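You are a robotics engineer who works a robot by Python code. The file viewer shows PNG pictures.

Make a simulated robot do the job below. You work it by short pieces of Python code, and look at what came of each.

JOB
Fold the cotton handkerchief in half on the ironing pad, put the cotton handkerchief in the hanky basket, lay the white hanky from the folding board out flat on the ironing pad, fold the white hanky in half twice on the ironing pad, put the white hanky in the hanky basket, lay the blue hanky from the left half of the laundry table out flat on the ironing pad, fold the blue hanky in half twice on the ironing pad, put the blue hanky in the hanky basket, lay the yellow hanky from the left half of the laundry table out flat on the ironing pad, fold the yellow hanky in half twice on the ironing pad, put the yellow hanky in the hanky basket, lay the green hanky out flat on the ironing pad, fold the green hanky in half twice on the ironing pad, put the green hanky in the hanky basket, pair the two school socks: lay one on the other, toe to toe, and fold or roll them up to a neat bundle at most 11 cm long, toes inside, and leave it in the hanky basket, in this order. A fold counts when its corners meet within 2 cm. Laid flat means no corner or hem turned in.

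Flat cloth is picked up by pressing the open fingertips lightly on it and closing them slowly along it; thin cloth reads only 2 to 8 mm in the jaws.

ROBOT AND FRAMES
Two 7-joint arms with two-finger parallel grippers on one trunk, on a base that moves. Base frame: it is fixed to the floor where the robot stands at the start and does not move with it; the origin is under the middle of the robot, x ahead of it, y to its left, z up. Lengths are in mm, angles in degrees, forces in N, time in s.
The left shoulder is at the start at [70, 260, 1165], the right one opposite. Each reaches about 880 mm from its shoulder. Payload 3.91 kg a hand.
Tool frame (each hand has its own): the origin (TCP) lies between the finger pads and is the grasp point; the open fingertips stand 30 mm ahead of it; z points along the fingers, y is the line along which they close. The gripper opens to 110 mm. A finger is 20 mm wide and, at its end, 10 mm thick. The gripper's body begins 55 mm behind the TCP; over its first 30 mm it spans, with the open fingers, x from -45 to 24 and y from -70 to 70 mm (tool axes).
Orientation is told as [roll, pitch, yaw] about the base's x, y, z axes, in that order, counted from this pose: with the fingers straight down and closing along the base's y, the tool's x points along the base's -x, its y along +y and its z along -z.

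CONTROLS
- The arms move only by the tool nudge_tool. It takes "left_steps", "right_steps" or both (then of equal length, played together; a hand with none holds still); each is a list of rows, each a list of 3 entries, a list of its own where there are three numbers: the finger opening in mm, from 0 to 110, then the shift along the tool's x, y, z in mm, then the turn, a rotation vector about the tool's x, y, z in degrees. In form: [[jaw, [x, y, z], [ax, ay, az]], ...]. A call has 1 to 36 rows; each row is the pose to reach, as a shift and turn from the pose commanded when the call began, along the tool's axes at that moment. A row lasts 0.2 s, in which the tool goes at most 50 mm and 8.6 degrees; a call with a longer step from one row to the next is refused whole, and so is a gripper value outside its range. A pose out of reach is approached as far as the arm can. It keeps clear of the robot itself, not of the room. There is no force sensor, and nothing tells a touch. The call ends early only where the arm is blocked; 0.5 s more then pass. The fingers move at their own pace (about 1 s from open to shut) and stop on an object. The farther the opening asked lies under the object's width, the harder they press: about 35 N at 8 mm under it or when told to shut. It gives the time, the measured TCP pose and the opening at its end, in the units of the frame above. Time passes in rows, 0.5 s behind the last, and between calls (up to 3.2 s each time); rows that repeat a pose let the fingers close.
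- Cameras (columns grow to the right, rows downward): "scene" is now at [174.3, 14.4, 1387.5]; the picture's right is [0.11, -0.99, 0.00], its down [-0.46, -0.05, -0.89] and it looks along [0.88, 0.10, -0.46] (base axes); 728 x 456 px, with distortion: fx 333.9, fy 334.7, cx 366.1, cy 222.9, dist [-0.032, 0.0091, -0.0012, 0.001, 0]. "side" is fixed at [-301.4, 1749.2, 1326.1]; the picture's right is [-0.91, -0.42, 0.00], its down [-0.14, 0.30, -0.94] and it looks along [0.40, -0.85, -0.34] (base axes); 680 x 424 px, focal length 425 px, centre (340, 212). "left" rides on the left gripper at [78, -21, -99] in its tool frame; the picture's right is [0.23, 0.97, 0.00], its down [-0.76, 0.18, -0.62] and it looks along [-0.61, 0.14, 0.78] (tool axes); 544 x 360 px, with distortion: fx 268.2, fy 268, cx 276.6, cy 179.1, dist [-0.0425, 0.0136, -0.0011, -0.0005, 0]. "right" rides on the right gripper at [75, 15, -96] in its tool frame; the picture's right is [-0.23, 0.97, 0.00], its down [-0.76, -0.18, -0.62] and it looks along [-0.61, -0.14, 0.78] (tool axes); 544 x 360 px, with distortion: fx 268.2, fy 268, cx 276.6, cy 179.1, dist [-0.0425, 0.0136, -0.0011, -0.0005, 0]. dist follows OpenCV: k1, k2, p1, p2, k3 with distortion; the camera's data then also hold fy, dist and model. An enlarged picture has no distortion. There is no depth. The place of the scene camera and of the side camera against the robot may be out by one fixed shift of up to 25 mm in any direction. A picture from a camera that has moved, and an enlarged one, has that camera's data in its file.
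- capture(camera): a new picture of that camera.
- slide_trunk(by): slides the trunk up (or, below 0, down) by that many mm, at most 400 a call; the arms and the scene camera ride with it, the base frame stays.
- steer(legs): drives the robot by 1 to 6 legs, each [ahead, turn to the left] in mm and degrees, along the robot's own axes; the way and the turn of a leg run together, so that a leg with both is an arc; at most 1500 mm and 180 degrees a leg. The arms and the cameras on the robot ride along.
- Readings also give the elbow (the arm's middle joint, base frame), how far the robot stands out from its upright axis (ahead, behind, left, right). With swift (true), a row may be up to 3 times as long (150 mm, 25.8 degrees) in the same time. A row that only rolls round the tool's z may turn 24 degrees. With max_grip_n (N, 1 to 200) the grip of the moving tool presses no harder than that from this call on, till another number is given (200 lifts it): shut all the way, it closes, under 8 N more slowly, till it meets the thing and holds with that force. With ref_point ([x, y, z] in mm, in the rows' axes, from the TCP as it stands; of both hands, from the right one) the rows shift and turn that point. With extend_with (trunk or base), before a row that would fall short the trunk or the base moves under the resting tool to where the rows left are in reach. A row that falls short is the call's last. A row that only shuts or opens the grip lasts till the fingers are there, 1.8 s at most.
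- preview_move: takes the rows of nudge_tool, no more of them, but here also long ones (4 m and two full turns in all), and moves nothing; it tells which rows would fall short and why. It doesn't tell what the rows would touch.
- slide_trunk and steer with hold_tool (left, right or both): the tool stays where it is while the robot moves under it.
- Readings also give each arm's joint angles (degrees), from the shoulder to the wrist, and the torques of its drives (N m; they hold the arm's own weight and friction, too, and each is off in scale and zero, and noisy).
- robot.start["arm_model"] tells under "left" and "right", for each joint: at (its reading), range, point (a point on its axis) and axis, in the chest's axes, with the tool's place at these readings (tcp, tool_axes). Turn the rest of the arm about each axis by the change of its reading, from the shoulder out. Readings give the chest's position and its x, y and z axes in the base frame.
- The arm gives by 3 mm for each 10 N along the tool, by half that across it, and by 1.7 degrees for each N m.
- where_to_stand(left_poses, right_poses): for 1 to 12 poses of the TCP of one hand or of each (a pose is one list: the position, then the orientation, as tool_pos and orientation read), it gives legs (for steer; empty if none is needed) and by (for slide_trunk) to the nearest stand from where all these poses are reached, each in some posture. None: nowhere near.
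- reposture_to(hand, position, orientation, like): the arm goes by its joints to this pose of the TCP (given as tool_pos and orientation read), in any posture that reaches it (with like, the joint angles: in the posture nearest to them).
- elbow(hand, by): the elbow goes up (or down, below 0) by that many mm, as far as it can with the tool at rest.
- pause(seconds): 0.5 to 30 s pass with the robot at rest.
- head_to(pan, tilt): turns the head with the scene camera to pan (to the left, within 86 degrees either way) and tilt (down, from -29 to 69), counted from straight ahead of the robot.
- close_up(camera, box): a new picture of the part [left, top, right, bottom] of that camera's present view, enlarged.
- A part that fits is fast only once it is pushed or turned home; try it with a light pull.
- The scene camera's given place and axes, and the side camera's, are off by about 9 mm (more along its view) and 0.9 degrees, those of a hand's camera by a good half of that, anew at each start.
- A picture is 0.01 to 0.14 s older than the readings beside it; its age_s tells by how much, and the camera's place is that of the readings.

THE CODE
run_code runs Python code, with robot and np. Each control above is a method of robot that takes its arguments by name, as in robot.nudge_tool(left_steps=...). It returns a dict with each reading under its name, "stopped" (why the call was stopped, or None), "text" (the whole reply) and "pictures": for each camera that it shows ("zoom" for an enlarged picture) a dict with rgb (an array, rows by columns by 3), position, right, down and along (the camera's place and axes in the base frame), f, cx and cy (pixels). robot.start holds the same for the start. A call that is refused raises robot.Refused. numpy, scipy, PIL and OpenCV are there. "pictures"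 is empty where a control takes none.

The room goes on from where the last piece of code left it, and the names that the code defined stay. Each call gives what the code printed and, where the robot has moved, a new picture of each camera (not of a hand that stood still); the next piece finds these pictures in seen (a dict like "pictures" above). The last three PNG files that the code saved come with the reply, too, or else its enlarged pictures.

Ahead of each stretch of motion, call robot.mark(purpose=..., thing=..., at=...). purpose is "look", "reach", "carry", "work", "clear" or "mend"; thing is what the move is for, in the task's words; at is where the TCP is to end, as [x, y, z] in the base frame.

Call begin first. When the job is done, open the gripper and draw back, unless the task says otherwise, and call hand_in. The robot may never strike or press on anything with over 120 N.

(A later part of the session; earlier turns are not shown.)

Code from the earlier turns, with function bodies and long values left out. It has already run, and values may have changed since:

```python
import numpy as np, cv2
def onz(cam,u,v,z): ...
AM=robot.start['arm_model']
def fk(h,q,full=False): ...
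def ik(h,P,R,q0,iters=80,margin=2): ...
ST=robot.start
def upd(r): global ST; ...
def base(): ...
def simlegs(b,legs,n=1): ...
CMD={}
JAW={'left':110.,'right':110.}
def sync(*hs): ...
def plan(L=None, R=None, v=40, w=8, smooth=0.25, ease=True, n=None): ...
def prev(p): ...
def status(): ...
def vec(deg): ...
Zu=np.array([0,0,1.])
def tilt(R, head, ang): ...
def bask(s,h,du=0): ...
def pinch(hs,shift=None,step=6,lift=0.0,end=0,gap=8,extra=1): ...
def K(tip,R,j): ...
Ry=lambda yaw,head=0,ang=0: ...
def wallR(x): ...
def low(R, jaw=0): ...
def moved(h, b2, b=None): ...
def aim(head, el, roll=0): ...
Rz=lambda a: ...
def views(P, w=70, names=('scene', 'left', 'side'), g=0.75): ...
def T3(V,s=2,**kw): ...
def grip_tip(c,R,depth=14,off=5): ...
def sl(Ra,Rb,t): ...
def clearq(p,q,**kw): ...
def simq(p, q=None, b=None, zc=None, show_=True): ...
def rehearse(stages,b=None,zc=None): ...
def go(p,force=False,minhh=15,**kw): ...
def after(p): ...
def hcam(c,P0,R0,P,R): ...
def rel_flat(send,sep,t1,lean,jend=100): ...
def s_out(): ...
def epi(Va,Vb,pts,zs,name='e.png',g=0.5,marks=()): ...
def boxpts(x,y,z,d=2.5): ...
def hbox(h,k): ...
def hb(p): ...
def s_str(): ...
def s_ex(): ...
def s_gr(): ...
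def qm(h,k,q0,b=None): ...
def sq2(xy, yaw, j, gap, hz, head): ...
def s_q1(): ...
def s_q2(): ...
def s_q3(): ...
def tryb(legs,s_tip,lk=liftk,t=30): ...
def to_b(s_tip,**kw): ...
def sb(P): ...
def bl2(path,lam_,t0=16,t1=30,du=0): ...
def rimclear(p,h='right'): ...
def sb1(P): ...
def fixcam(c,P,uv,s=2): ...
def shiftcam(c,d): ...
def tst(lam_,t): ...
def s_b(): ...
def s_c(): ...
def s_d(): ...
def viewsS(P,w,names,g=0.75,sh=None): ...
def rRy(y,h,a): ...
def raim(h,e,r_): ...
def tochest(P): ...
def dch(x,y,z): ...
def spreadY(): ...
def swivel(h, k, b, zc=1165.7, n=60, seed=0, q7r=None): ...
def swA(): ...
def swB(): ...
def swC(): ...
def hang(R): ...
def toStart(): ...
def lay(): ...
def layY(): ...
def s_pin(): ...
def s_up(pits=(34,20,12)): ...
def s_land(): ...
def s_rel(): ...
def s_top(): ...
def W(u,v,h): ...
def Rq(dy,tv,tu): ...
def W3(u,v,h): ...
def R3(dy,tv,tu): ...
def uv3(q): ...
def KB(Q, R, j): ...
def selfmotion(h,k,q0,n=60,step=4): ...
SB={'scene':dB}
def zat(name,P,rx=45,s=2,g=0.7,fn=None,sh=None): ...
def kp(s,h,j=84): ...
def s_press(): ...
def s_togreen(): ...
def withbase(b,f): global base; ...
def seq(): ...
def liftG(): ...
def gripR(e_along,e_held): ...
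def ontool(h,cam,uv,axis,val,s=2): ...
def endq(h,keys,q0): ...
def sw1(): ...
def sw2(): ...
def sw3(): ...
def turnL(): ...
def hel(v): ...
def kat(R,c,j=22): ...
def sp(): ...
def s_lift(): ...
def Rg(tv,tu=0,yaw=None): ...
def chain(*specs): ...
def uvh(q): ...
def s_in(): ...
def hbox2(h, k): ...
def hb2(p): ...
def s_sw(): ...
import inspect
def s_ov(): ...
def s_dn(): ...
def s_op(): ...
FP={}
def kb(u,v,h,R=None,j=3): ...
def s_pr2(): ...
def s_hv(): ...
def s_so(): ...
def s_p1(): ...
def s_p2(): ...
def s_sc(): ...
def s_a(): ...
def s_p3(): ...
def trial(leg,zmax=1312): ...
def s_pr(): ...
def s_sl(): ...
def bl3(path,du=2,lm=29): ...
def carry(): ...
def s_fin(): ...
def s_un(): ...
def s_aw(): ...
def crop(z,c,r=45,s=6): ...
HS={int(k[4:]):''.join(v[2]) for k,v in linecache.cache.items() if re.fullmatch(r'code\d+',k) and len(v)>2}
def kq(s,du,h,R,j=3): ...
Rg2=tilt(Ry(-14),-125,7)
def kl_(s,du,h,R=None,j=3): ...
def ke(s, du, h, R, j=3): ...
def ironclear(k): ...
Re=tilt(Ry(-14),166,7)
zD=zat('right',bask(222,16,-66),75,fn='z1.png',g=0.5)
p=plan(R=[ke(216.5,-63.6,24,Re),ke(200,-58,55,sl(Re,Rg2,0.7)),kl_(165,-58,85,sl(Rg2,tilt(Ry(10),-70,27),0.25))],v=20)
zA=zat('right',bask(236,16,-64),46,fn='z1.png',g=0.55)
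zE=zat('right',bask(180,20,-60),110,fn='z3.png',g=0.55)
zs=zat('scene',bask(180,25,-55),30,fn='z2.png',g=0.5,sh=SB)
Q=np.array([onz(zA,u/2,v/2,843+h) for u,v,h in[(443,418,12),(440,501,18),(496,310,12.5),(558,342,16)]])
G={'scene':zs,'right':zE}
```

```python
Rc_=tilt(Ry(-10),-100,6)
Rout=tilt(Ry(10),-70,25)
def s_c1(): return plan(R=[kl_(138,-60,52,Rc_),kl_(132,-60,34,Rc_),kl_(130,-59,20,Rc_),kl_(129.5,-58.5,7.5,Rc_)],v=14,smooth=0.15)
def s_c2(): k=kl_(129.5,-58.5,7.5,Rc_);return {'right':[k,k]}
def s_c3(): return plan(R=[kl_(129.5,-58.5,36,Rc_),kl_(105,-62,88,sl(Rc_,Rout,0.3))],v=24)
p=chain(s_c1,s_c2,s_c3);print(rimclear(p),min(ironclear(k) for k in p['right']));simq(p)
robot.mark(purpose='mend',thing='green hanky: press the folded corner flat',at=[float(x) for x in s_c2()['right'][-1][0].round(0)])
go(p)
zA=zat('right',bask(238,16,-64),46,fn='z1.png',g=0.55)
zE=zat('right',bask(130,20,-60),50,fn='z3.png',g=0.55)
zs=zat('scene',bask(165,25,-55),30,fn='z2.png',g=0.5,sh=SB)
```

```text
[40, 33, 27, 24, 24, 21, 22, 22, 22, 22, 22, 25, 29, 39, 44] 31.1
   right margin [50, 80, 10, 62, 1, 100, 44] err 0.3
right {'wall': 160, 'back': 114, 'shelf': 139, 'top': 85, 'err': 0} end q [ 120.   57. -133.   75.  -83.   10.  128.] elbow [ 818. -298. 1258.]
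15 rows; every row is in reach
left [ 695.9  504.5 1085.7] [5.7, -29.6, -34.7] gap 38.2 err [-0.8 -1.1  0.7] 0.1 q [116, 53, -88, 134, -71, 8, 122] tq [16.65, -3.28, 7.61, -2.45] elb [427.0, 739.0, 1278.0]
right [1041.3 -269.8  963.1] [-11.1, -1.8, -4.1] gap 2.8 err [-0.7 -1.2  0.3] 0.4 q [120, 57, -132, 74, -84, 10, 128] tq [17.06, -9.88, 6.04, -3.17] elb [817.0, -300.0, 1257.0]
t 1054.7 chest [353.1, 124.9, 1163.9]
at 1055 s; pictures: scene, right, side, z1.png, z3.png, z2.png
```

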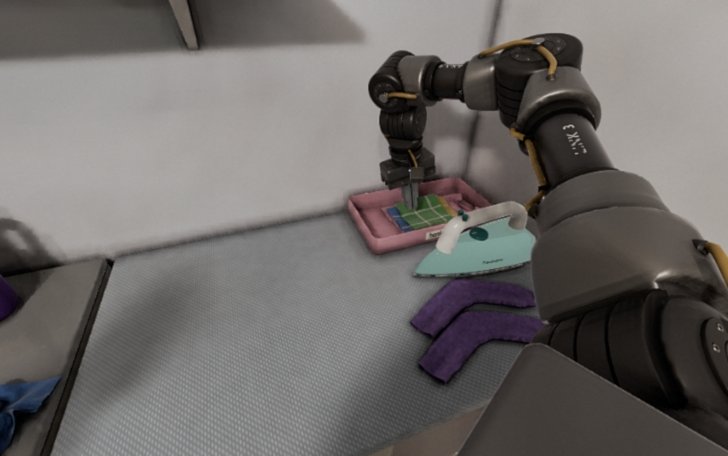

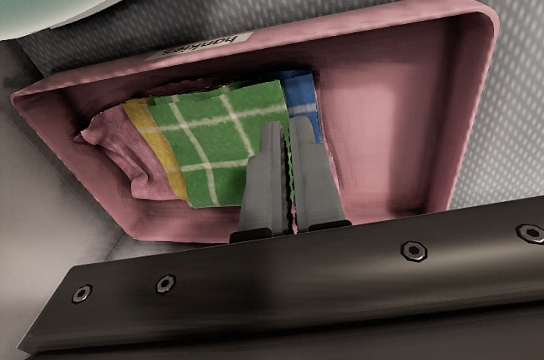

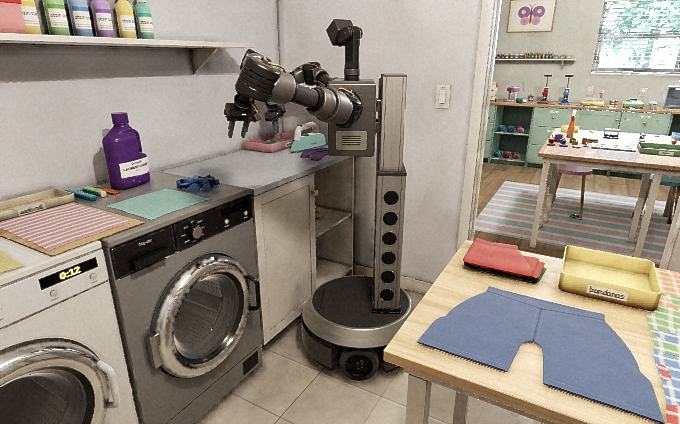

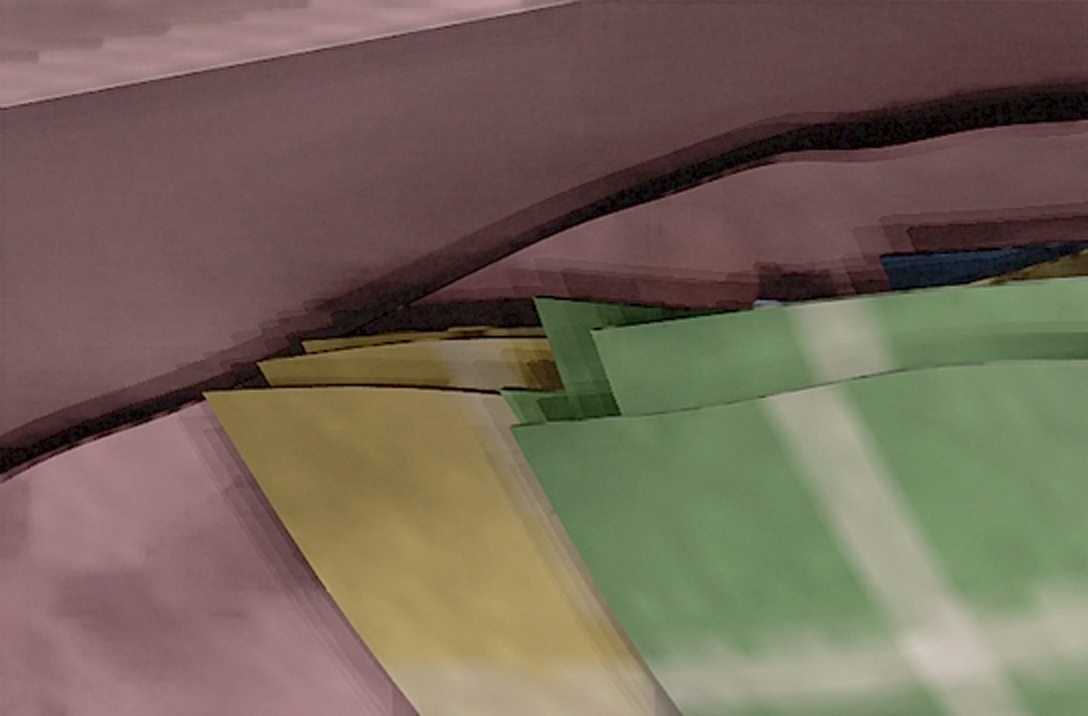

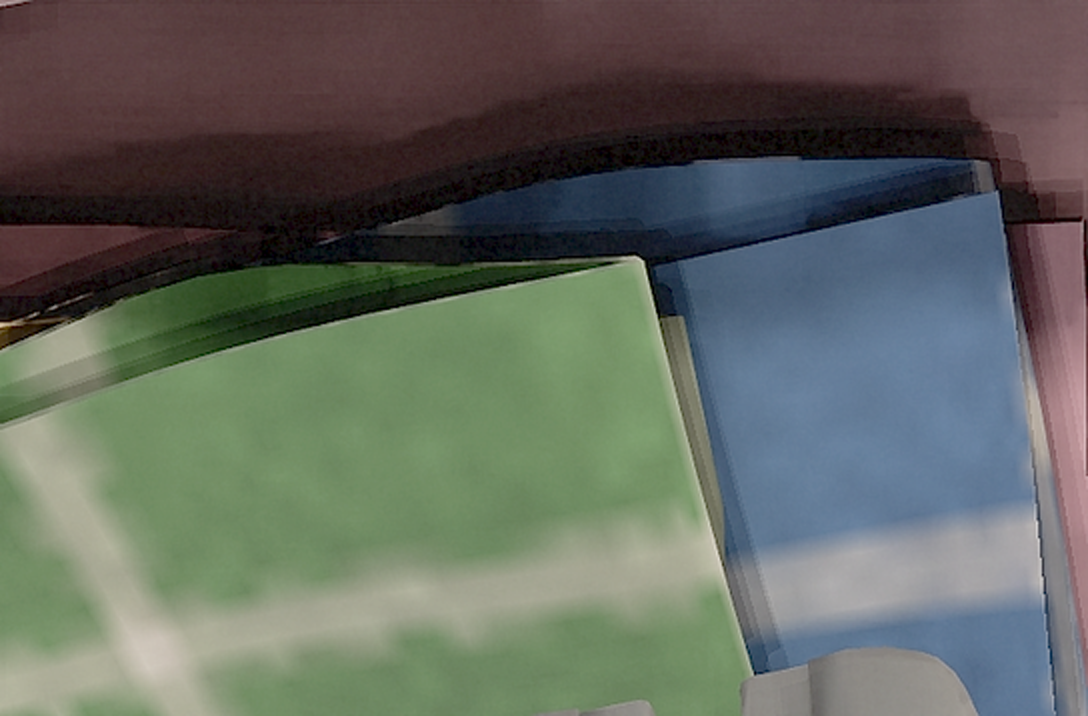

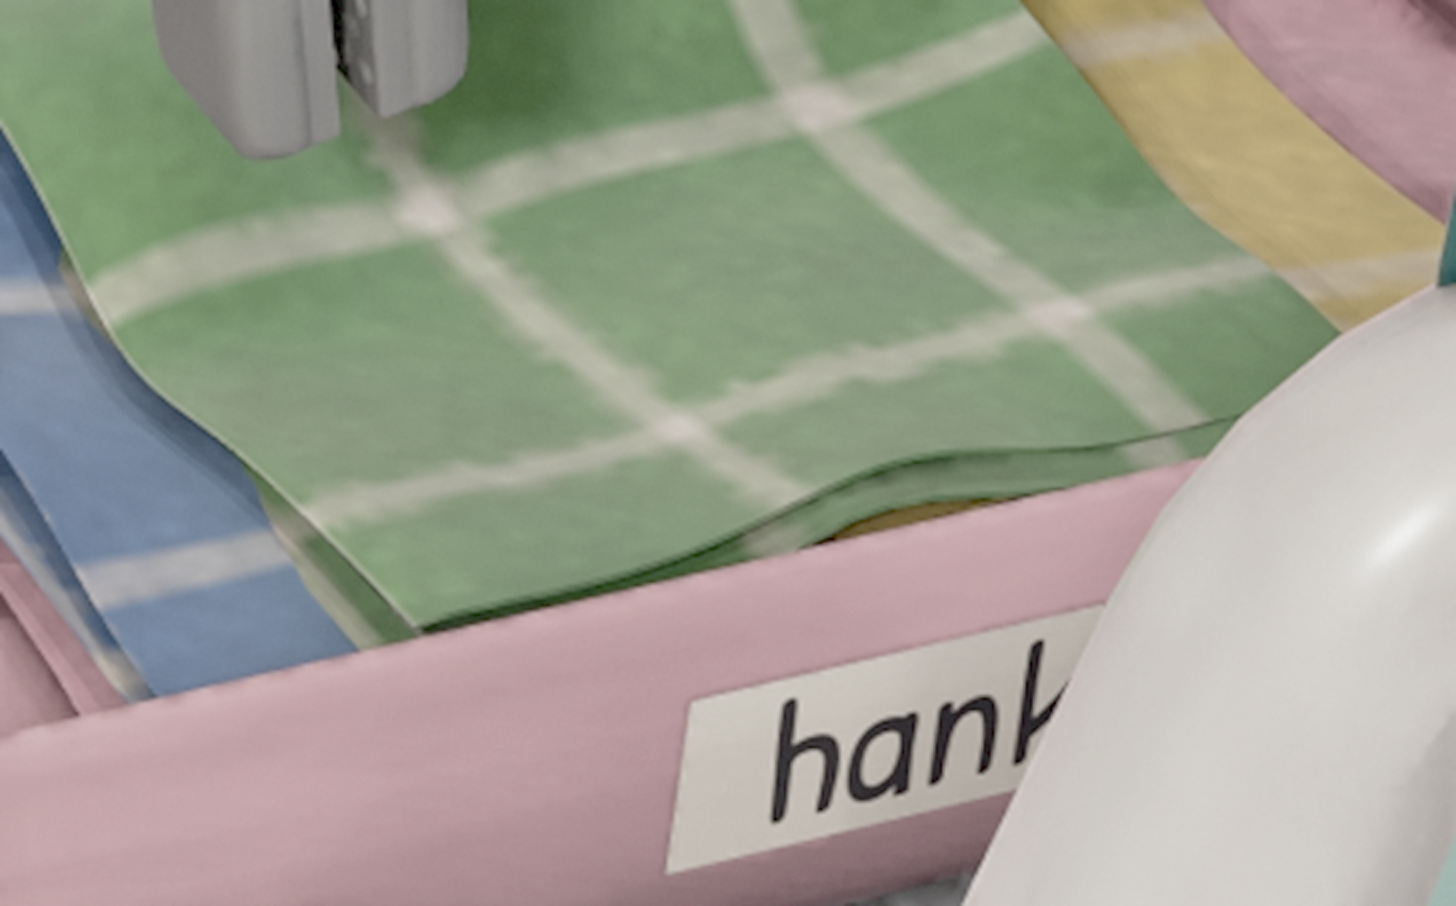

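```python
Q=np.array([onz(zA,u/2,v/2,843+h) for u,v,h in[(500,387,12),(511,426,17.5),(535,296,12.5),(592,330,16)]]);print(np.linalg.norm(Q[:,None]-Q[None],axis=2).round(1).max())
q,e=T3({'scene':zs,'right':zE},scene=(418,627),right=(643,260));print(sb1(q),e,[sb1(onz(zE,682/2,318/2,843+h)) for h in(10,13,16)])
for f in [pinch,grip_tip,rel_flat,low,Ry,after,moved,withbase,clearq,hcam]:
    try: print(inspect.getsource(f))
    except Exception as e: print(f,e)
for k in range(550,564): print('--',k);print(HS[k][:700])
```

```text
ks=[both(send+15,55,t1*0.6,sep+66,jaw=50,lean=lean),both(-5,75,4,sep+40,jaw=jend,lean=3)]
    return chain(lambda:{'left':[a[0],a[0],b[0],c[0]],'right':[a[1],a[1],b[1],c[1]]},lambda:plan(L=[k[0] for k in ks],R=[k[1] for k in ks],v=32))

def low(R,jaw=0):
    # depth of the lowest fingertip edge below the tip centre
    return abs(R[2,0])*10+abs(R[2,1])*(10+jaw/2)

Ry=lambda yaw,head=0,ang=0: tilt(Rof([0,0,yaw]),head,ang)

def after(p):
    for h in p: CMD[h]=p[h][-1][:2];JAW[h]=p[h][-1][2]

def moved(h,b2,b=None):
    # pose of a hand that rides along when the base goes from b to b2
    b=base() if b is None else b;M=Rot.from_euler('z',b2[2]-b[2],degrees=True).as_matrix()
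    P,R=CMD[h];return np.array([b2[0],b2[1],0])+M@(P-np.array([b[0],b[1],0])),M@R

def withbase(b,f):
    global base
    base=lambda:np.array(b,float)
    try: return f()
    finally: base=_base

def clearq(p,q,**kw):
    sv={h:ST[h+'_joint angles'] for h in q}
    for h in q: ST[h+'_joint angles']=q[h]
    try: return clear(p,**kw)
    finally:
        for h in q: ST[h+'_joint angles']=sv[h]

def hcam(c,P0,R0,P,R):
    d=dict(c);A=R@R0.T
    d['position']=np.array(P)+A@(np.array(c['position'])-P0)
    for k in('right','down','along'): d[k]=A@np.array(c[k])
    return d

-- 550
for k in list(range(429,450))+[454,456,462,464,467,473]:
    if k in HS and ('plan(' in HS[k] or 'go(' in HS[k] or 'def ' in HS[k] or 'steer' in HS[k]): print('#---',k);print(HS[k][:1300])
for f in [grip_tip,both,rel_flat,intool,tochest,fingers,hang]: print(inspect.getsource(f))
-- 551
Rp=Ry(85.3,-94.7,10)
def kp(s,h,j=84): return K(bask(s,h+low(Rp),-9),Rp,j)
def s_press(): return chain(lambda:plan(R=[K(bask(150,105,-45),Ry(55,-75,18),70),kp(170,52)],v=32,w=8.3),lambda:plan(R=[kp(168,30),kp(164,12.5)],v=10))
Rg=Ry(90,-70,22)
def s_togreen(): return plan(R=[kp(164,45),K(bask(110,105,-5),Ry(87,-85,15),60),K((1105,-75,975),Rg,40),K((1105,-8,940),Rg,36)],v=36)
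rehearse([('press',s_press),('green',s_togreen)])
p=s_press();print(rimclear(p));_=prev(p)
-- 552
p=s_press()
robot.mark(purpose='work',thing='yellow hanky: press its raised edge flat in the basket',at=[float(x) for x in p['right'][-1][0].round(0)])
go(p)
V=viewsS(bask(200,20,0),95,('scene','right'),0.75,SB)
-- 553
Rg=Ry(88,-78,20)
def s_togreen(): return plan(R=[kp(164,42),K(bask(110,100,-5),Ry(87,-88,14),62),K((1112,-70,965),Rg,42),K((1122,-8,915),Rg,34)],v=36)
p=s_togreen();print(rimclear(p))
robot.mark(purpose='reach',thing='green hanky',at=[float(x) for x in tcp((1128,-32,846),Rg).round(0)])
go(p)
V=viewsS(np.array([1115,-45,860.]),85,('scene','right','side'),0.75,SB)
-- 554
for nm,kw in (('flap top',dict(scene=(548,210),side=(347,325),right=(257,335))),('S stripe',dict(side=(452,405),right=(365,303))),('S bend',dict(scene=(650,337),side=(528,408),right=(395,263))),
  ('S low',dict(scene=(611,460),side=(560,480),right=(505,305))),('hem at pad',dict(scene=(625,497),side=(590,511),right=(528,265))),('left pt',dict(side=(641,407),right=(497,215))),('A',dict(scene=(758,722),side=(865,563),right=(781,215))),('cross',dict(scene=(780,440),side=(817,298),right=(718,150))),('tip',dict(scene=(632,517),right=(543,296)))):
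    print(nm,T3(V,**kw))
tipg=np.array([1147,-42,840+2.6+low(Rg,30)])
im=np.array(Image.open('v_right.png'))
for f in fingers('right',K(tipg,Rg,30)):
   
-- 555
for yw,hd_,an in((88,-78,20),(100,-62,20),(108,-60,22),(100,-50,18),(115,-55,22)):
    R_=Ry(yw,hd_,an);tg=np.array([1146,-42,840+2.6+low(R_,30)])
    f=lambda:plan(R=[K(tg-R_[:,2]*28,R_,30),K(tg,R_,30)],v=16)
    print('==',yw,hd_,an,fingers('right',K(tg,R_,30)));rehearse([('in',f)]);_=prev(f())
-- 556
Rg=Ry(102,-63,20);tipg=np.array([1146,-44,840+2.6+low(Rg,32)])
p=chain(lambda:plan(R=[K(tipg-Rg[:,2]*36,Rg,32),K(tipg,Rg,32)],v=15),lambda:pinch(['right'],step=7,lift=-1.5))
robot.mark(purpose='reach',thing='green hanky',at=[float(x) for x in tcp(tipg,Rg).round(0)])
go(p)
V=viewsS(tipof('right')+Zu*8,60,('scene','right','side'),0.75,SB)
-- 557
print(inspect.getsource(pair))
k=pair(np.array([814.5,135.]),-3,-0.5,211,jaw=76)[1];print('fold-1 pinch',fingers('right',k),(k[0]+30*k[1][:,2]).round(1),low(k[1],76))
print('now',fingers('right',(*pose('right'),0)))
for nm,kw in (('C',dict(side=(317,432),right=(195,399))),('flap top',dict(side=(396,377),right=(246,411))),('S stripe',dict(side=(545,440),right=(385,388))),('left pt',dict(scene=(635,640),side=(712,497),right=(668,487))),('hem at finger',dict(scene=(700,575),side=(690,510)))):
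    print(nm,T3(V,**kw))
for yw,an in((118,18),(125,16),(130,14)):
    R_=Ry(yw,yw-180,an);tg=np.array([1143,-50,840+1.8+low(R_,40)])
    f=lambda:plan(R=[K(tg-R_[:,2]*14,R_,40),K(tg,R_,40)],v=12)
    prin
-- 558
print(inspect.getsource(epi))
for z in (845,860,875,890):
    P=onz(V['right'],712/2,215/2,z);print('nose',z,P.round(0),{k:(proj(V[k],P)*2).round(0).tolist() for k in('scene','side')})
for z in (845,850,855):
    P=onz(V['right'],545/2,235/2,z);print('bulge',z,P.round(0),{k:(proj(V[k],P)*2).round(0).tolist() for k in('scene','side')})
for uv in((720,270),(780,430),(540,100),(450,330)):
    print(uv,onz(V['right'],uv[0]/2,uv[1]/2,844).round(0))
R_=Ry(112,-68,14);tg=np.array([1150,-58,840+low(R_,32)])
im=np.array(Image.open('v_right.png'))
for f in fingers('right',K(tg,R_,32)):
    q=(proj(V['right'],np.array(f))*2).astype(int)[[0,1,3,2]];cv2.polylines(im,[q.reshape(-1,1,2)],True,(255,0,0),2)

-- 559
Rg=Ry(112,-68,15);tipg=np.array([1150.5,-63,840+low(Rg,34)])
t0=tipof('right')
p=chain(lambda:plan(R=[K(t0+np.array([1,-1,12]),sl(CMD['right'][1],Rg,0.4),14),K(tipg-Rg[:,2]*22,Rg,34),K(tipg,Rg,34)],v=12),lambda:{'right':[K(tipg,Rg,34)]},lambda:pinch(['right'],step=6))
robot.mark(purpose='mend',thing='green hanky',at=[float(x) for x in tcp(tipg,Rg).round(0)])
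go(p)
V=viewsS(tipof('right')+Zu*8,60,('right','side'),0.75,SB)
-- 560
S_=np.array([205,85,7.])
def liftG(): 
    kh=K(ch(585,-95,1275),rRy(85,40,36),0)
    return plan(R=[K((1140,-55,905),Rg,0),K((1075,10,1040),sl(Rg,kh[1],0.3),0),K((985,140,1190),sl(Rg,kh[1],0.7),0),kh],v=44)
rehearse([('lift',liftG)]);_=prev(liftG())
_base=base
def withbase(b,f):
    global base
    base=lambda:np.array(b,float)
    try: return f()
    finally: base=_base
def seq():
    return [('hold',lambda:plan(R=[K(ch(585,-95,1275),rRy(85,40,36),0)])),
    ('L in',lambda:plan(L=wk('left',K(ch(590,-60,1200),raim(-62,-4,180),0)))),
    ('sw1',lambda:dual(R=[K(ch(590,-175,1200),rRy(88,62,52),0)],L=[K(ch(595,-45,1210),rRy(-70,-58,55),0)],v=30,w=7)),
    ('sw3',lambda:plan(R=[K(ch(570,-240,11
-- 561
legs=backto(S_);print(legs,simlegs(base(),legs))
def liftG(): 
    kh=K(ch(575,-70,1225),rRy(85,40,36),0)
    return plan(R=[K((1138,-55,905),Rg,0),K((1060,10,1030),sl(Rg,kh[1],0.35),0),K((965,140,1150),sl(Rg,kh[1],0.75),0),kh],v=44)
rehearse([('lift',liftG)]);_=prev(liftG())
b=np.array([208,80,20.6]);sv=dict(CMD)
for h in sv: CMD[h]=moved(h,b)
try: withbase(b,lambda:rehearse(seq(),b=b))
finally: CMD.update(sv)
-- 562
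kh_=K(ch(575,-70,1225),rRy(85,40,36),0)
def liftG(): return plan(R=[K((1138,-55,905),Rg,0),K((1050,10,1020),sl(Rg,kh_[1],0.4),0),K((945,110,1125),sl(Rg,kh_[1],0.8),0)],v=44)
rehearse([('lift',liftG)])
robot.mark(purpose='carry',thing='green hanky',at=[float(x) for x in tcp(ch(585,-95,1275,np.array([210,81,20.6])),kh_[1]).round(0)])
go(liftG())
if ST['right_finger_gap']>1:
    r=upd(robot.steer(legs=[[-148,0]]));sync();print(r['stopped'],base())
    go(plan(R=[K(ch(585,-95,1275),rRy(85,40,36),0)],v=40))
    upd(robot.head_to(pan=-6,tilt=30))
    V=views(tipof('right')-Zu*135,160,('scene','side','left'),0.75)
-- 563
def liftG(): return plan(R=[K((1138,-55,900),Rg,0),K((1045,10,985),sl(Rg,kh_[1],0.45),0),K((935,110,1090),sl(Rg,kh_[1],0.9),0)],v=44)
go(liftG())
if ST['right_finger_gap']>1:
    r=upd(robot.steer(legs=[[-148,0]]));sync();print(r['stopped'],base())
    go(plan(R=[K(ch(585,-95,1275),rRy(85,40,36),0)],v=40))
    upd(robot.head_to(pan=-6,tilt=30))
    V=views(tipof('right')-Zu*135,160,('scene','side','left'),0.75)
at 1055 s; pictures: none, as the robot has not moved
```

```python
print(np.linalg.norm(Q[:,None]-Q[None],axis=2).round(1).max())
print(sb1(q),e,[sb1(onz(zE,682/2,318/2,843+h)) for h in(10,13,16)])
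print(AM['right']['range'], AM['left']['range'])
```

```text
15.1
[120.9 -67.4  24.2] [0.2, 0.2] [array([122.9, -57.8,  10. ]), array([122.1, -59. ,  13. ]), array([121.4, -60.1,  16. ])]
[[-66.0, 170.0], [-23.0, 147.0], [-147.0, 147.0], [2.0, 144.0], [-84.0, 84.0], [-115.0, 115.0], [-172.0, 172.0]] [[-66.0, 170.0], [-23.0, 147.0], [-147.0, 147.0], [2.0, 144.0], [-84.0, 84.0], [-115.0, 115.0], [-172.0, 172.0]]
at 1055 s; pictures: none, as the robot has not moved
```

```python
def track(h,ks,q0,b,v=40):
    # follow keys from the first one; least margins, worst error, end joints
    sv=dict(CMD),dict(JAW);CMD[h]=ks[0][:2];JAW[h]=ks[0][2]
    try:
        p=plan(**{'L' if h=='left' else 'R':ks[1:]},v=v)
    finally: CMD.update(sv[0]);JAW.update(sv[1])
    A=Rz(b[2]);c=np.array([b[0],b[1],1163.]);rg=np.array(AM[h]['range']);q=np.array(q0,float);mm=np.full(7,999.);em=0;wl=999
    for P,R,_ in p[h]:
        q,e=ik(h,A.T@(np.array(P)-c),A.T@R,q,margin=0.3);em=max(em,e);mm=np.minimum(mm,np.minimum(q-rg[:,0],rg[:,1]-q))
        el=c+A@fk(h,q,True)[2][3];wl=min(wl,el[1]-72-wallR(el[0]))
    return q,mm.round(0).astype(int).tolist(),round(em,1),round(wl)
def layout(C,ch_,flip):
    sg=-1 if flip else 1;leg=ch_+sg*26.6;foot=ch_-sg*23.6
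    C=np.array([*C,840.]);Hh=C+vec(leg)*135;return C,Hh,Hh+vec(foot)*150,leg,foot
for b in ([205,85,7],[255,90,7]):
  for C,ch_,flip,y0 in (((715,40),15,False,17.6),((715,40),-5,False,17.6),((715,40),35,True,197.6),((715,40),50,True,197.6)):
    b=np.array(b,float);C,Hh,T_,leg,foot=layout(C,ch_,flip);print('== stand',b,'chord',ch_,'flip',flip,'toe',T_.round(0))
    k0=K((722,-131,841),Ry(y0),36);q0=qm('right',k0,[110,20,-110,90,-60,10,150 if y0<90 else -30],b)[0];print('  pinch',q0)
    trv=leg-(-14 if flip else 14)
    ks=[k0,K((730,-120,960),Ry(y0+(leg+90-y0)*0.3),0),K(C+vec(trv)*200+Zu*270,aim(leg,-55,90),0),K(C+vec(trv)*150+Zu*140,aim(leg,-55,90),0),K(C+vec(trv)*10+Zu*15,aim(leg,-48,90),0)]
    q,*r=track('right',ks,q0,b);print('  drape',q.round(0),r)
    ks=[ks[-1],K(Hh+Zu*80,aim(foot,-70,90),30),K(Hh+vec(foot)*135+Zu*30,Ry(foot+90),36),K(Hh+vec(foot)*135,Ry(foot+90),36),K(Hh+vec(foot)*80+Zu*65,aim(foot,-75,90),0),K(Hh+vec(foot)*20+Zu*25,aim(foot,-45,90),0)]
    q,*r=track('right',ks,q,b);print('  fold1',q.round(0),r)
```

```text
== stand [205.  85.   7.] chord 15 flip False toe [964. 107. 840.]
  pinch [105, 37, -120, 111, -67, 3, 151]
  drape [  99.   30. -125.  129.  -32.  -45.   44.] [[46, 37, 22, 15, 12, 70, 25], np.float64(0.5), 124]
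  fold1 [  94.   -6. -112.   86.  -84.  -37.  113.] [[59, 0, 0, 0, 0, 58, 59], np.float64(50.1), 198]
== stand [205.  85.   7.] chord -5 flip False toe [972.  18. 840.]
  pinch [105, 37, -120, 111, -67, 3, 151]
  drape [ 105.   10. -130.  130.  -59.  -52.  101.] [[44, 33, 17, 14, 12, 63, 24], np.float64(0.5), 124]
  fold1 [ 85. -23. -63.   2. -84. -63.  63.] [[59, 0, 0, 0, 0, 52, 57], np.float64(82.0), 307]
== stand [205.  85.   7.] chord 35 flip True toe [927. 188. 840.]
  pinch [105, 37, -120, 111, -67, 3, -29]
  drape [ 101.    2. -123.  127.  -84.  -45.  131.] [[51, 25, 24, 17, 0, 70, 41], np.float64(0.4), 123]
  fold1 [  97.   30. -122.   97.  -17.   -8.   12.] [[64, 5, 0, 18, 6, 63, 56], np.float64(49.7), 169]
== stand [205.  85.   7.] chord 50 flip True toe [881. 238. 840.]
  pinch [105, 37, -120, 111, -67, 3, -29]
  drape [  97.   16. -117.  130.  -70.  -53.   96.] [[52, 31, 28, 14, 9, 62, 76], np.float64(0.0), 123]
  fold1 [  90.   29. -109.   90.  -26.    4.   -4.] [[67, 0, 0, 17, 20, 61, 91], np.float64(29.5), 181]
== stand [255.  90.   7.] chord 15 flip False toe [964. 107. 840.]
  pinch [105, 40, -119, 123, -68, -1, 159]
  drape [  96.   28. -121.  138.  -44.  -54.   56.] [[45, 41, 26, 6, 11, 61, 16], np.float64(0.5), 115]
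  fold1 [ 100.  -12. -121.   98.  -84.  -31.  130.] [[56, 6, 0, 8, 0, 62, 42], np.float64(5.2), 229]
== stand [255.  90.   7.] chord -5 flip False toe [972.  18. 840.]
  pinch [105, 40, -119, 123, -68, -1, 159]
  drape [ 106.   -4. -134.  139.  -75.  -56.  133.] [[44, 19, 13, 5, 9, 59, 16], np.float64(0.5), 115]
  fold1 [ 102.  -15. -127.   88.  -84.  -17.  140.] [[58, 8, 9, 7, 0, 65, 32], np.float64(0.4), 359]
== stand [255.  90.   7.] chord 35 flip True toe [927. 188. 840.]
  pinch [105, 40, -119, 123, -68, -1, -21]
  drape [ 106.  -14. -134.  137.  -84.  -45.  157.] [[47, 9, 13, 7, 0, 70, 15], np.float64(0.4), 114]
  fold1 [  84.   38. -100.  107.  -33.  -18.    7.] [[62, 0, 0, 8, 5, 63, 32], np.float64(6.0), 134]
== stand [255.  90.   7.] chord 50 flip True toe [881. 238. 840.]
  pinch [105, 40, -119, 123, -68, -1, -21]
  drape [ 101.    0. -128.  140.  -83.  -56.  131.] [[49, 23, 19, 4, 1, 59, 41], np.float64(0.3), 114]
  fold1 [ 101.   27. -130.  102.   -9.   -2.    6.] [[59, 0, 0, 7, 9, 63, 65], np.float64(9.5), 195]
at 1055 s; pictures: none, as the robot has not moved
```

```python
for b in ([205,85,7],[205,85,12],[170,80,10]):
  for C,ch_,flip,y0 in (((715,-45),74,True,197.6),((715,-45),84,True,197.6)):
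    b=np.array(b,float);C,Hh,T_,leg,foot=layout(C,ch_,flip);print('== stand',b,'chord',ch_,'heel',Hh.round(0),'toe',T_.round(0),leg,foot)
    k0=K((722,-131,841),Ry(y0),36);q0=qm('right',k0,[110,20,-110,90,-60,10,150 if y0<90 else -30],b)[0];print('  pinch',q0,qm('right',K((801,-163,841),Ry(y0),36),q0,b))
    trv=leg+14
    ks=[k0,K((730,-120,960),Ry(y0+(leg+90-y0)*0.3),0),K(C+vec(trv)*230+Zu*270,aim(leg,-60,90),0),K(C+vec(trv)*150+Zu*140,aim(leg,-55,90),0),K(C+vec(trv)*10+Zu*15,aim(leg,-48,90),0)]
    q,*r=track('right',ks,q0,b);print('  drape',q.round(0),r)
    ks=[ks[-1],K(Hh+Zu*80,aim(foot,-70,90),30),K(Hh+vec(foot)*135+Zu*30,Ry(foot+90),36),K(Hh+vec(foot)*135,Ry(foot+90),36),K(Hh+vec(foot)*80+Zu*65,aim(foot,-75,90),0),K(Hh+vec(foot)*20+Zu*25,aim(foot,-45,90),0)]
    q,*r=track('right',ks,q,b);print('  fold1',q.round(0),r)
    ks=[ks[-1],K(Hh+vec(foot)*60+Zu*60,Ry(foot+90),60),K(Hh+vec(foot)*65,Ry(foot+90),60),K(Hh+Zu*75,aim((foot+leg)/2,-80,90),0),K(Hh-vec(leg)*55+Zu*35,aim(leg,-45,90),0),K(Hh+Zu*60,Ry(leg+90),60),K(Hh,Ry(leg+90),60),K(Hh-vec(leg)*70+Zu*75,aim(leg,-75,90),0),K(Hh-vec(leg)*130+Zu*35,aim(leg,-45,90),0)]
    q,*r=track('right',ks,q,b);print('  fold2,3',q.round(0),r)
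```

```text
== stand [205.  85.   7.] chord 74 heel [806.  54. 840.] toe [787. 203. 840.] 47.4 97.6
  pinch [105, 37, -120, 111, -67, 3, -29] ([104, 35, -122, 91, -66, 11, -45], [66, 58, 25, 53, 18, 104, 127], np.float64(0.5))
  drape [  85.   54. -105.  131.  -36.  -35.   17.] [[52, 38, 28, 13, 10, 80, 127], np.float64(0.1), 32]
  fold1 [  87.   32. -102.   84.  -39.   25.  -30.] [[66, 9, 26, 15, 16, 85, 142], np.float64(0.2), 42]
  fold2,3 [ 81.  57. -98. 134. -37. -35.  16.] [[66, 21, 30, 10, 9, 80, 131], np.float64(0.3), 14]
== stand [205.  85.   7.] chord 84 heel [788.  69. 840.] toe [742. 212. 840.] 57.4 107.6
  pinch [105, 37, -120, 111, -67, 3, -29] ([104, 35, -122, 91, -66, 11, -45], [66, 58, 25, 53, 18, 104, 127], np.float64(0.5))
  drape [  84.   56. -104.  128.  -34.  -24.    5.] [[52, 39, 28, 16, 10, 91, 134], np.float64(0.4), 19]
  fold1 [  88.   29. -103.   82.  -41.   31.  -38.] [[66, 11, 30, 19, 17, 84, 134], np.float64(0.5), 33]
  fold2,3 [ 82.  59. -99. 130. -34. -23.   4.] [[65, 21, 31, 14, 10, 86, 136], np.float64(0.2), 3]
== stand [205.  85.  12.] chord 74 heel [806.  54. 840.] toe [787. 203. 840.] 47.4 97.6
  pinch [106, 45, -120, 116, -68, 1, -26] ([105, 44, -122, 97, -67, 8, -44], [65, 67, 25, 47, 17, 107, 128], np.float64(0.4))
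  drape [  85.   61. -106.  135.  -35.  -37.   17.] [[50, 45, 28, 9, 8, 78, 123], np.float64(0.1), 32]
  fold1 [  87.   41. -102.   91.  -38.   22.  -29.] [[66, 18, 30, 11, 16, 83, 143], np.float64(0.1), 42]
  fold2,3 [  81.   65. -100.  138.  -35.  -37.   15.] [[66, 29, 31, 6, 9, 78, 128], np.float64(0.4), 14]
== stand [205.  85.  12.] chord 84 heel [788.  69. 840.] toe [742. 212. 840.] 57.4 107.6
  pinch [106, 45, -120, 116, -68, 1, -26] ([105, 44, -122, 97, -67, 8, -44], [65, 67, 25, 47, 17, 107, 128], np.float64(0.4))
  drape [  84.   63. -106.  132.  -32.  -26.    5.] [[50, 45, 28, 12, 9, 89, 130], np.float64(0.1), 19]
  fold1 [  88.   37. -103.   88.  -40.   28.  -36.] [[66, 18, 32, 14, 16, 87, 136], np.float64(0.1), 32]
  fold2,3 [  82.   67. -101.  134.  -32.  -24.    4.] [[65, 28, 32, 10, 10, 89, 138], np.float64(0.2), 2]
== stand [170.  80.  10.] chord 74 heel [806.  54. 840.] toe [787. 203. 840.] 47.4 97.6
  pinch [105, 39, -121, 106, -66, 5, -33] ([104, 36, -124, 85, -65, 13, -49], [66, 59, 23, 59, 19, 102, 123], np.float64(0.0))
  drape [  86.   56. -105.  127.  -35.  -31.   16.] [[53, 40, 27, 17, 9, 84, 132], np.float64(0.5), 34]
  fold1 [  86.   33. -101.   78.  -40.   29.  -33.] [[66, 8, 21, 20, 17, 83, 139], np.float64(0.4), 45]
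  fold2,3 [ 81.  60. -97. 129. -37. -31.  14.] [[67, 21, 28, 15, 7, 84, 136], np.float64(0.2), 16]
== stand [170.  80.  10.] chord 84 heel [788.  69. 840.] toe [742. 212. 840.] 57.4 107.6
  pinch [105, 39, -121, 106, -66, 5, -33] ([104, 36, -124, 85, -65, 13, -49], [66, 59, 23, 59, 19, 102, 123], np.float64(0.0))
  drape [  85.   58. -104.  124.  -33.  -21.    4.] [[52, 41, 27, 20, 9, 94, 139], np.float64(0.4), 24]
  fold1 [  88.   29. -104.   75.  -42.   35.  -40.] [[66, 12, 27, 23, 17, 80, 132], np.float64(0.5), 37]
  fold2,3 [ 83.  61. -99. 125. -33. -20.   3.] [[65, 22, 28, 19, 10, 82, 134], np.float64(0.1), 7]
at 1055 s; pictures: none, as the robot has not moved
```

```python
for leg_ in ([-160,-9],[-160,-6]):
  b=simlegs(base(),[leg_])[-1]
  for C,ch_,flip,y0 in (((728,20),72,True,197.6),((730,45),70,True,197.6)):
    C,Hh,T_,leg,foot=layout(C,ch_,flip);print('== stand',b.round(0),'chord',ch_,'heel',Hh.round(0),'toe',T_.round(0),leg,foot)
    k0=K((722,-131,841),Ry(y0),36);q0=qm('right',k0,[110,20,-110,90,-60,10,150 if y0<90 else -30],b)[0];print('  pinch',q0)
    trv=leg+14
    ks=[k0,K((730,-120,960),Ry(y0+(leg+90-y0)*0.3),0),K(C+vec(trv)*230+Zu*270,aim(leg,-60,90),0),K(C+vec(trv)*150+Zu*140,aim(leg,-55,90),0),K(C+vec(trv)*10+Zu*15,aim(leg,-48,90),0)]
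    q,*r=track('right',ks,q0,b);print('  drape',q.round(0),r)
    ks=[ks[-1],K(Hh+Zu*80,aim(foot,-70,90),30),K(Hh+vec(foot)*135+Zu*30,Ry(foot+90),36),K(Hh+vec(foot)*135,Ry(foot+90),36),K(Hh+vec(foot)*80+Zu*65,aim(foot,-75,90),0),K(Hh+vec(foot)*20+Zu*25,aim(foot,-45,90),0)]
    q,*r=track('right',ks,q,b);print('  fold1',q.round(0),r)
    ks=[ks[-1],K(Hh+vec(foot)*60+Zu*60,Ry(foot+90),60),K(Hh+vec(foot)*65,Ry(foot+90),60),K(Hh+Zu*75,aim((foot+leg)/2,-80,90),0),K(Hh-vec(leg)*55+Zu*35,aim(leg,-45,90),0),K(Hh+Zu*60,Ry(leg+90),60),K(Hh,Ry(leg+90),60),K(Hh-vec(leg)*70+Zu*75,aim(leg,-75,90),0),K(Hh-vec(leg)*130+Zu*35,aim(leg,-45,90),0)]
    q,*r=track('right',ks,q,b);print('  fold2,3',q.round(0),r)
# way from the basket to the first cuff: the hand must turn from yaw -4 to 197.6
print(ST['right_joint angles'])
```

```text
== stand [200.  78.  13.] chord 72 heel [823. 116. 840.] toe [808. 265. 840.] 45.4 95.6
  pinch [105, 44, -120, 116, -68, 2, -26]
  drape [  88.   46. -108.  131.  -41.  -43.   33.] [[51, 34, 28, 13, 8, 72, 121], np.float64(0.1), 113]
  fold1 [  88.   32. -105.   84.  -33.   21.  -23.] [[66, 0, 8, 16, 19, 70, 142], np.float64(0.5), 119]
  fold2,3 [  84.   50. -101.  134.  -43.  -44.   31.] [[66, 16, 23, 10, 10, 71, 122], np.float64(0.3), 93]
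== stand [200.  78.  13.] chord 70 heel [828. 138. 840.] toe [819. 287. 840.] 43.4 93.6
  pinch [105, 44, -120, 116, -68, 2, -26]
  drape [  89.   40. -109.  130.  -44.  -46.   41.] [[52, 31, 28, 14, 8, 69, 117], np.float64(0.1), 117]
  fold1 [  96.   26. -123.   84.  -15.   22.  -10.] [[62, 0, 0, 17, 20, 67, 135], np.float64(13.0), 154]
  fold2,3 [  97.   40. -120.  133.  -34.  -47.   40.] [[59, 9, 5, 11, 24, 68, 115], np.float64(0.3), 149]
== stand [202.  74.  16.] chord 72 heel [823. 116. 840.] toe [808. 265. 840.] 45.4 95.6
  pinch [106, 49, -121, 119, -69, 0, -24]
  drape [  88.   49. -109.  134.  -41.  -45.   35.] [[50, 38, 27, 10, 7, 70, 118], np.float64(0.1), 114]
  fold1 [ 85.  36. -99.  87. -38.  18. -24.] [[66, 6, 18, 13, 17, 76, 140], np.float64(0.4), 122]
  fold2,3 [ 81.  53. -96. 137. -48. -46.  34.] [[67, 21, 30, 7, 6, 69, 120], np.float64(0.4), 94]
== stand [202.  74.  16.] chord 70 heel [828. 138. 840.] toe [819. 287. 840.] 43.4 93.6
  pinch [106, 49, -121, 119, -69, 0, -24]
  drape [  90.   42. -110.  132.  -45.  -48.   44.] [[50, 34, 27, 12, 8, 67, 114], np.float64(0.1), 114]
  fold1 [  92.   32. -113.   87.  -25.   18.  -15.] [[65, 0, 0, 15, 19, 64, 133], np.float64(1.5), 159]
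  fold2,3 [  91.   45. -111.  135.  -43.  -50.   43.] [[63, 15, 15, 9, 16, 65, 114], np.float64(0.3), 144]
[119.9, 57.4, -132.5, 74.3, -83.8, 9.6, 127.6]
at 1055 s; pictures: none, as the robot has not moved
```

```python
legs=[[-160,-6]];b2=simlegs(base(),legs)[-1];b1=base()
def tob1(tip,R,j):
    # key now that, after the drive, is the given one
    M=Rz(b1[2]-b2[2]);return K(np.array([b1[0],b1[1],0])+M@(np.array(tip,float)-np.array([b2[0],b2[1],0])),M@R,j)
kh=tob1((735,-118,945),Ry(190,10,8),36);print(kh[0]+30*kh[1][:,2])
def s_out(): return plan(R=[K((1025,-200,975),Ry(30,-80,14),12),K((985,-130,985),Ry(85,-50,14),24),K((940,-60,975),Ry(140,-10,10),36),kh],v=45,w=8.3)
p=s_out();print(len(p['right']),rimclear(p)[:6],min(ironclear(k) for k in p['right']));rehearse([('out',s_out)]);_=prev(p)
```

```text
[903.56755414  -9.86695775 945.        ]
26 [47, 54, 63, 72, 77, 79] 41.8
out 26 rows, hh 440
right {'wall': 176, 'back': 122, 'shelf': 60, 'top': 163, 'err': 0} end q [ 128.   45. -131.  126.  -64.    6.   -9.] elbow [ 826. -238. 1323.]
   right margin [37, 68, 10, 18, 0, 102, 46] err 0.5
26 rows; every row is in reach
at 1055 s; pictures: scene, side
```

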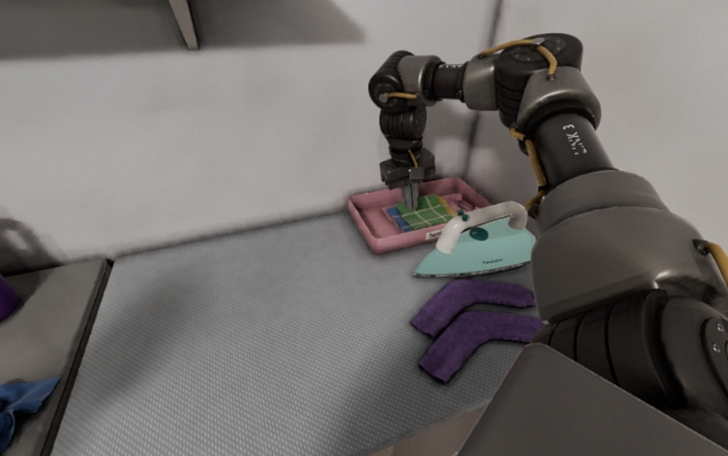

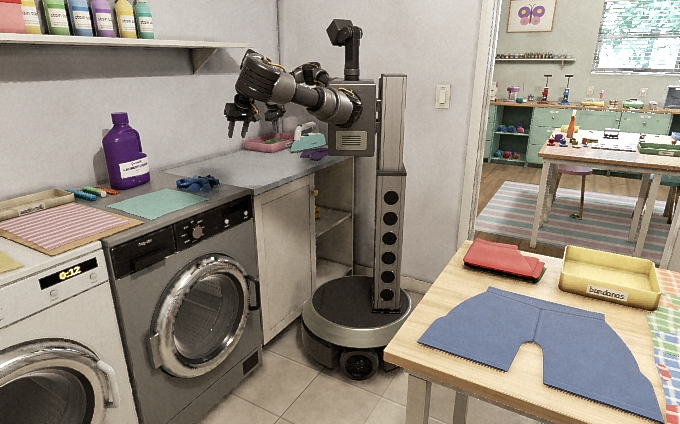

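```python
robot.mark(purpose='reach',thing='school sock (the near one), by its cuff',at=[722,-131,871])
go(s_out())
r=upd(robot.steer(legs=legs));sync();print(r['stopped'],base())
upd(robot.head_to(pan=-20,tilt=42));status()
V=views(np.array([760,-170,845.]),110,('scene','side','right'),g=0.6)
```

```text
right {'wall': 176, 'back': 122, 'shelf': 60, 'top': 163, 'err': 0} end q [ 128.   45. -131.  126.  -64.    6.   -9.] elbow [ 826. -238. 1323.]
26 rows; every row is in reach
left [ 695.9  504.3 1085.9] [5.7, -29.6, -34.7] gap 38.2 err [-0.8 -1.3  0.9] 0.1 q [117, 53, -88, 134, -71, 8, 122] tq [16.55, -4.01, 7.65, -2.08] elb [427.0, 739.0, 1278.0]
right [898.4 -12.1 974.9] [-0.2, 8.1, -164.0] gap 35.6 err [-1.2 -1.1  0.2] 0.2 q [126, 47, -127, 127, -67, 6, -9] tq [16.18, -6.9, 5.91, -2.61] elb [828.1, -244.0, 1313.0]
t 1060.4 chest [353.0, 124.6, 1163.2]
None [199.7         73.1         15.67071701]
left [ 579.6  414.2 1085.6] [5.7, -29.6, -40.8] gap 38.2 err [-0.8 -0.5  0.5] 0.1 q [117, 53, -88, 134, -71, 8, 122] tq [15.95, -4.07, 7.61, -2.47] elb [337.0, 676.0, 1277.0]
right [ 727.3 -121.   975.3] [-0.1, 8.0, -170.1] gap 35.6 err [-0.8 -0.5  0.4] 0.1 q [126, 47, -127, 126, -67, 6, -9] tq [16.57, -6.54, 6.04, -2.47] elb [632.0, -343.9, 1313.0]
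t 1063.8 chest [198.7, 72.6, 1163.2]
at 1064 s; pictures: scene, right, left, side, v_scene.png, v_side.png, v_right.png
```

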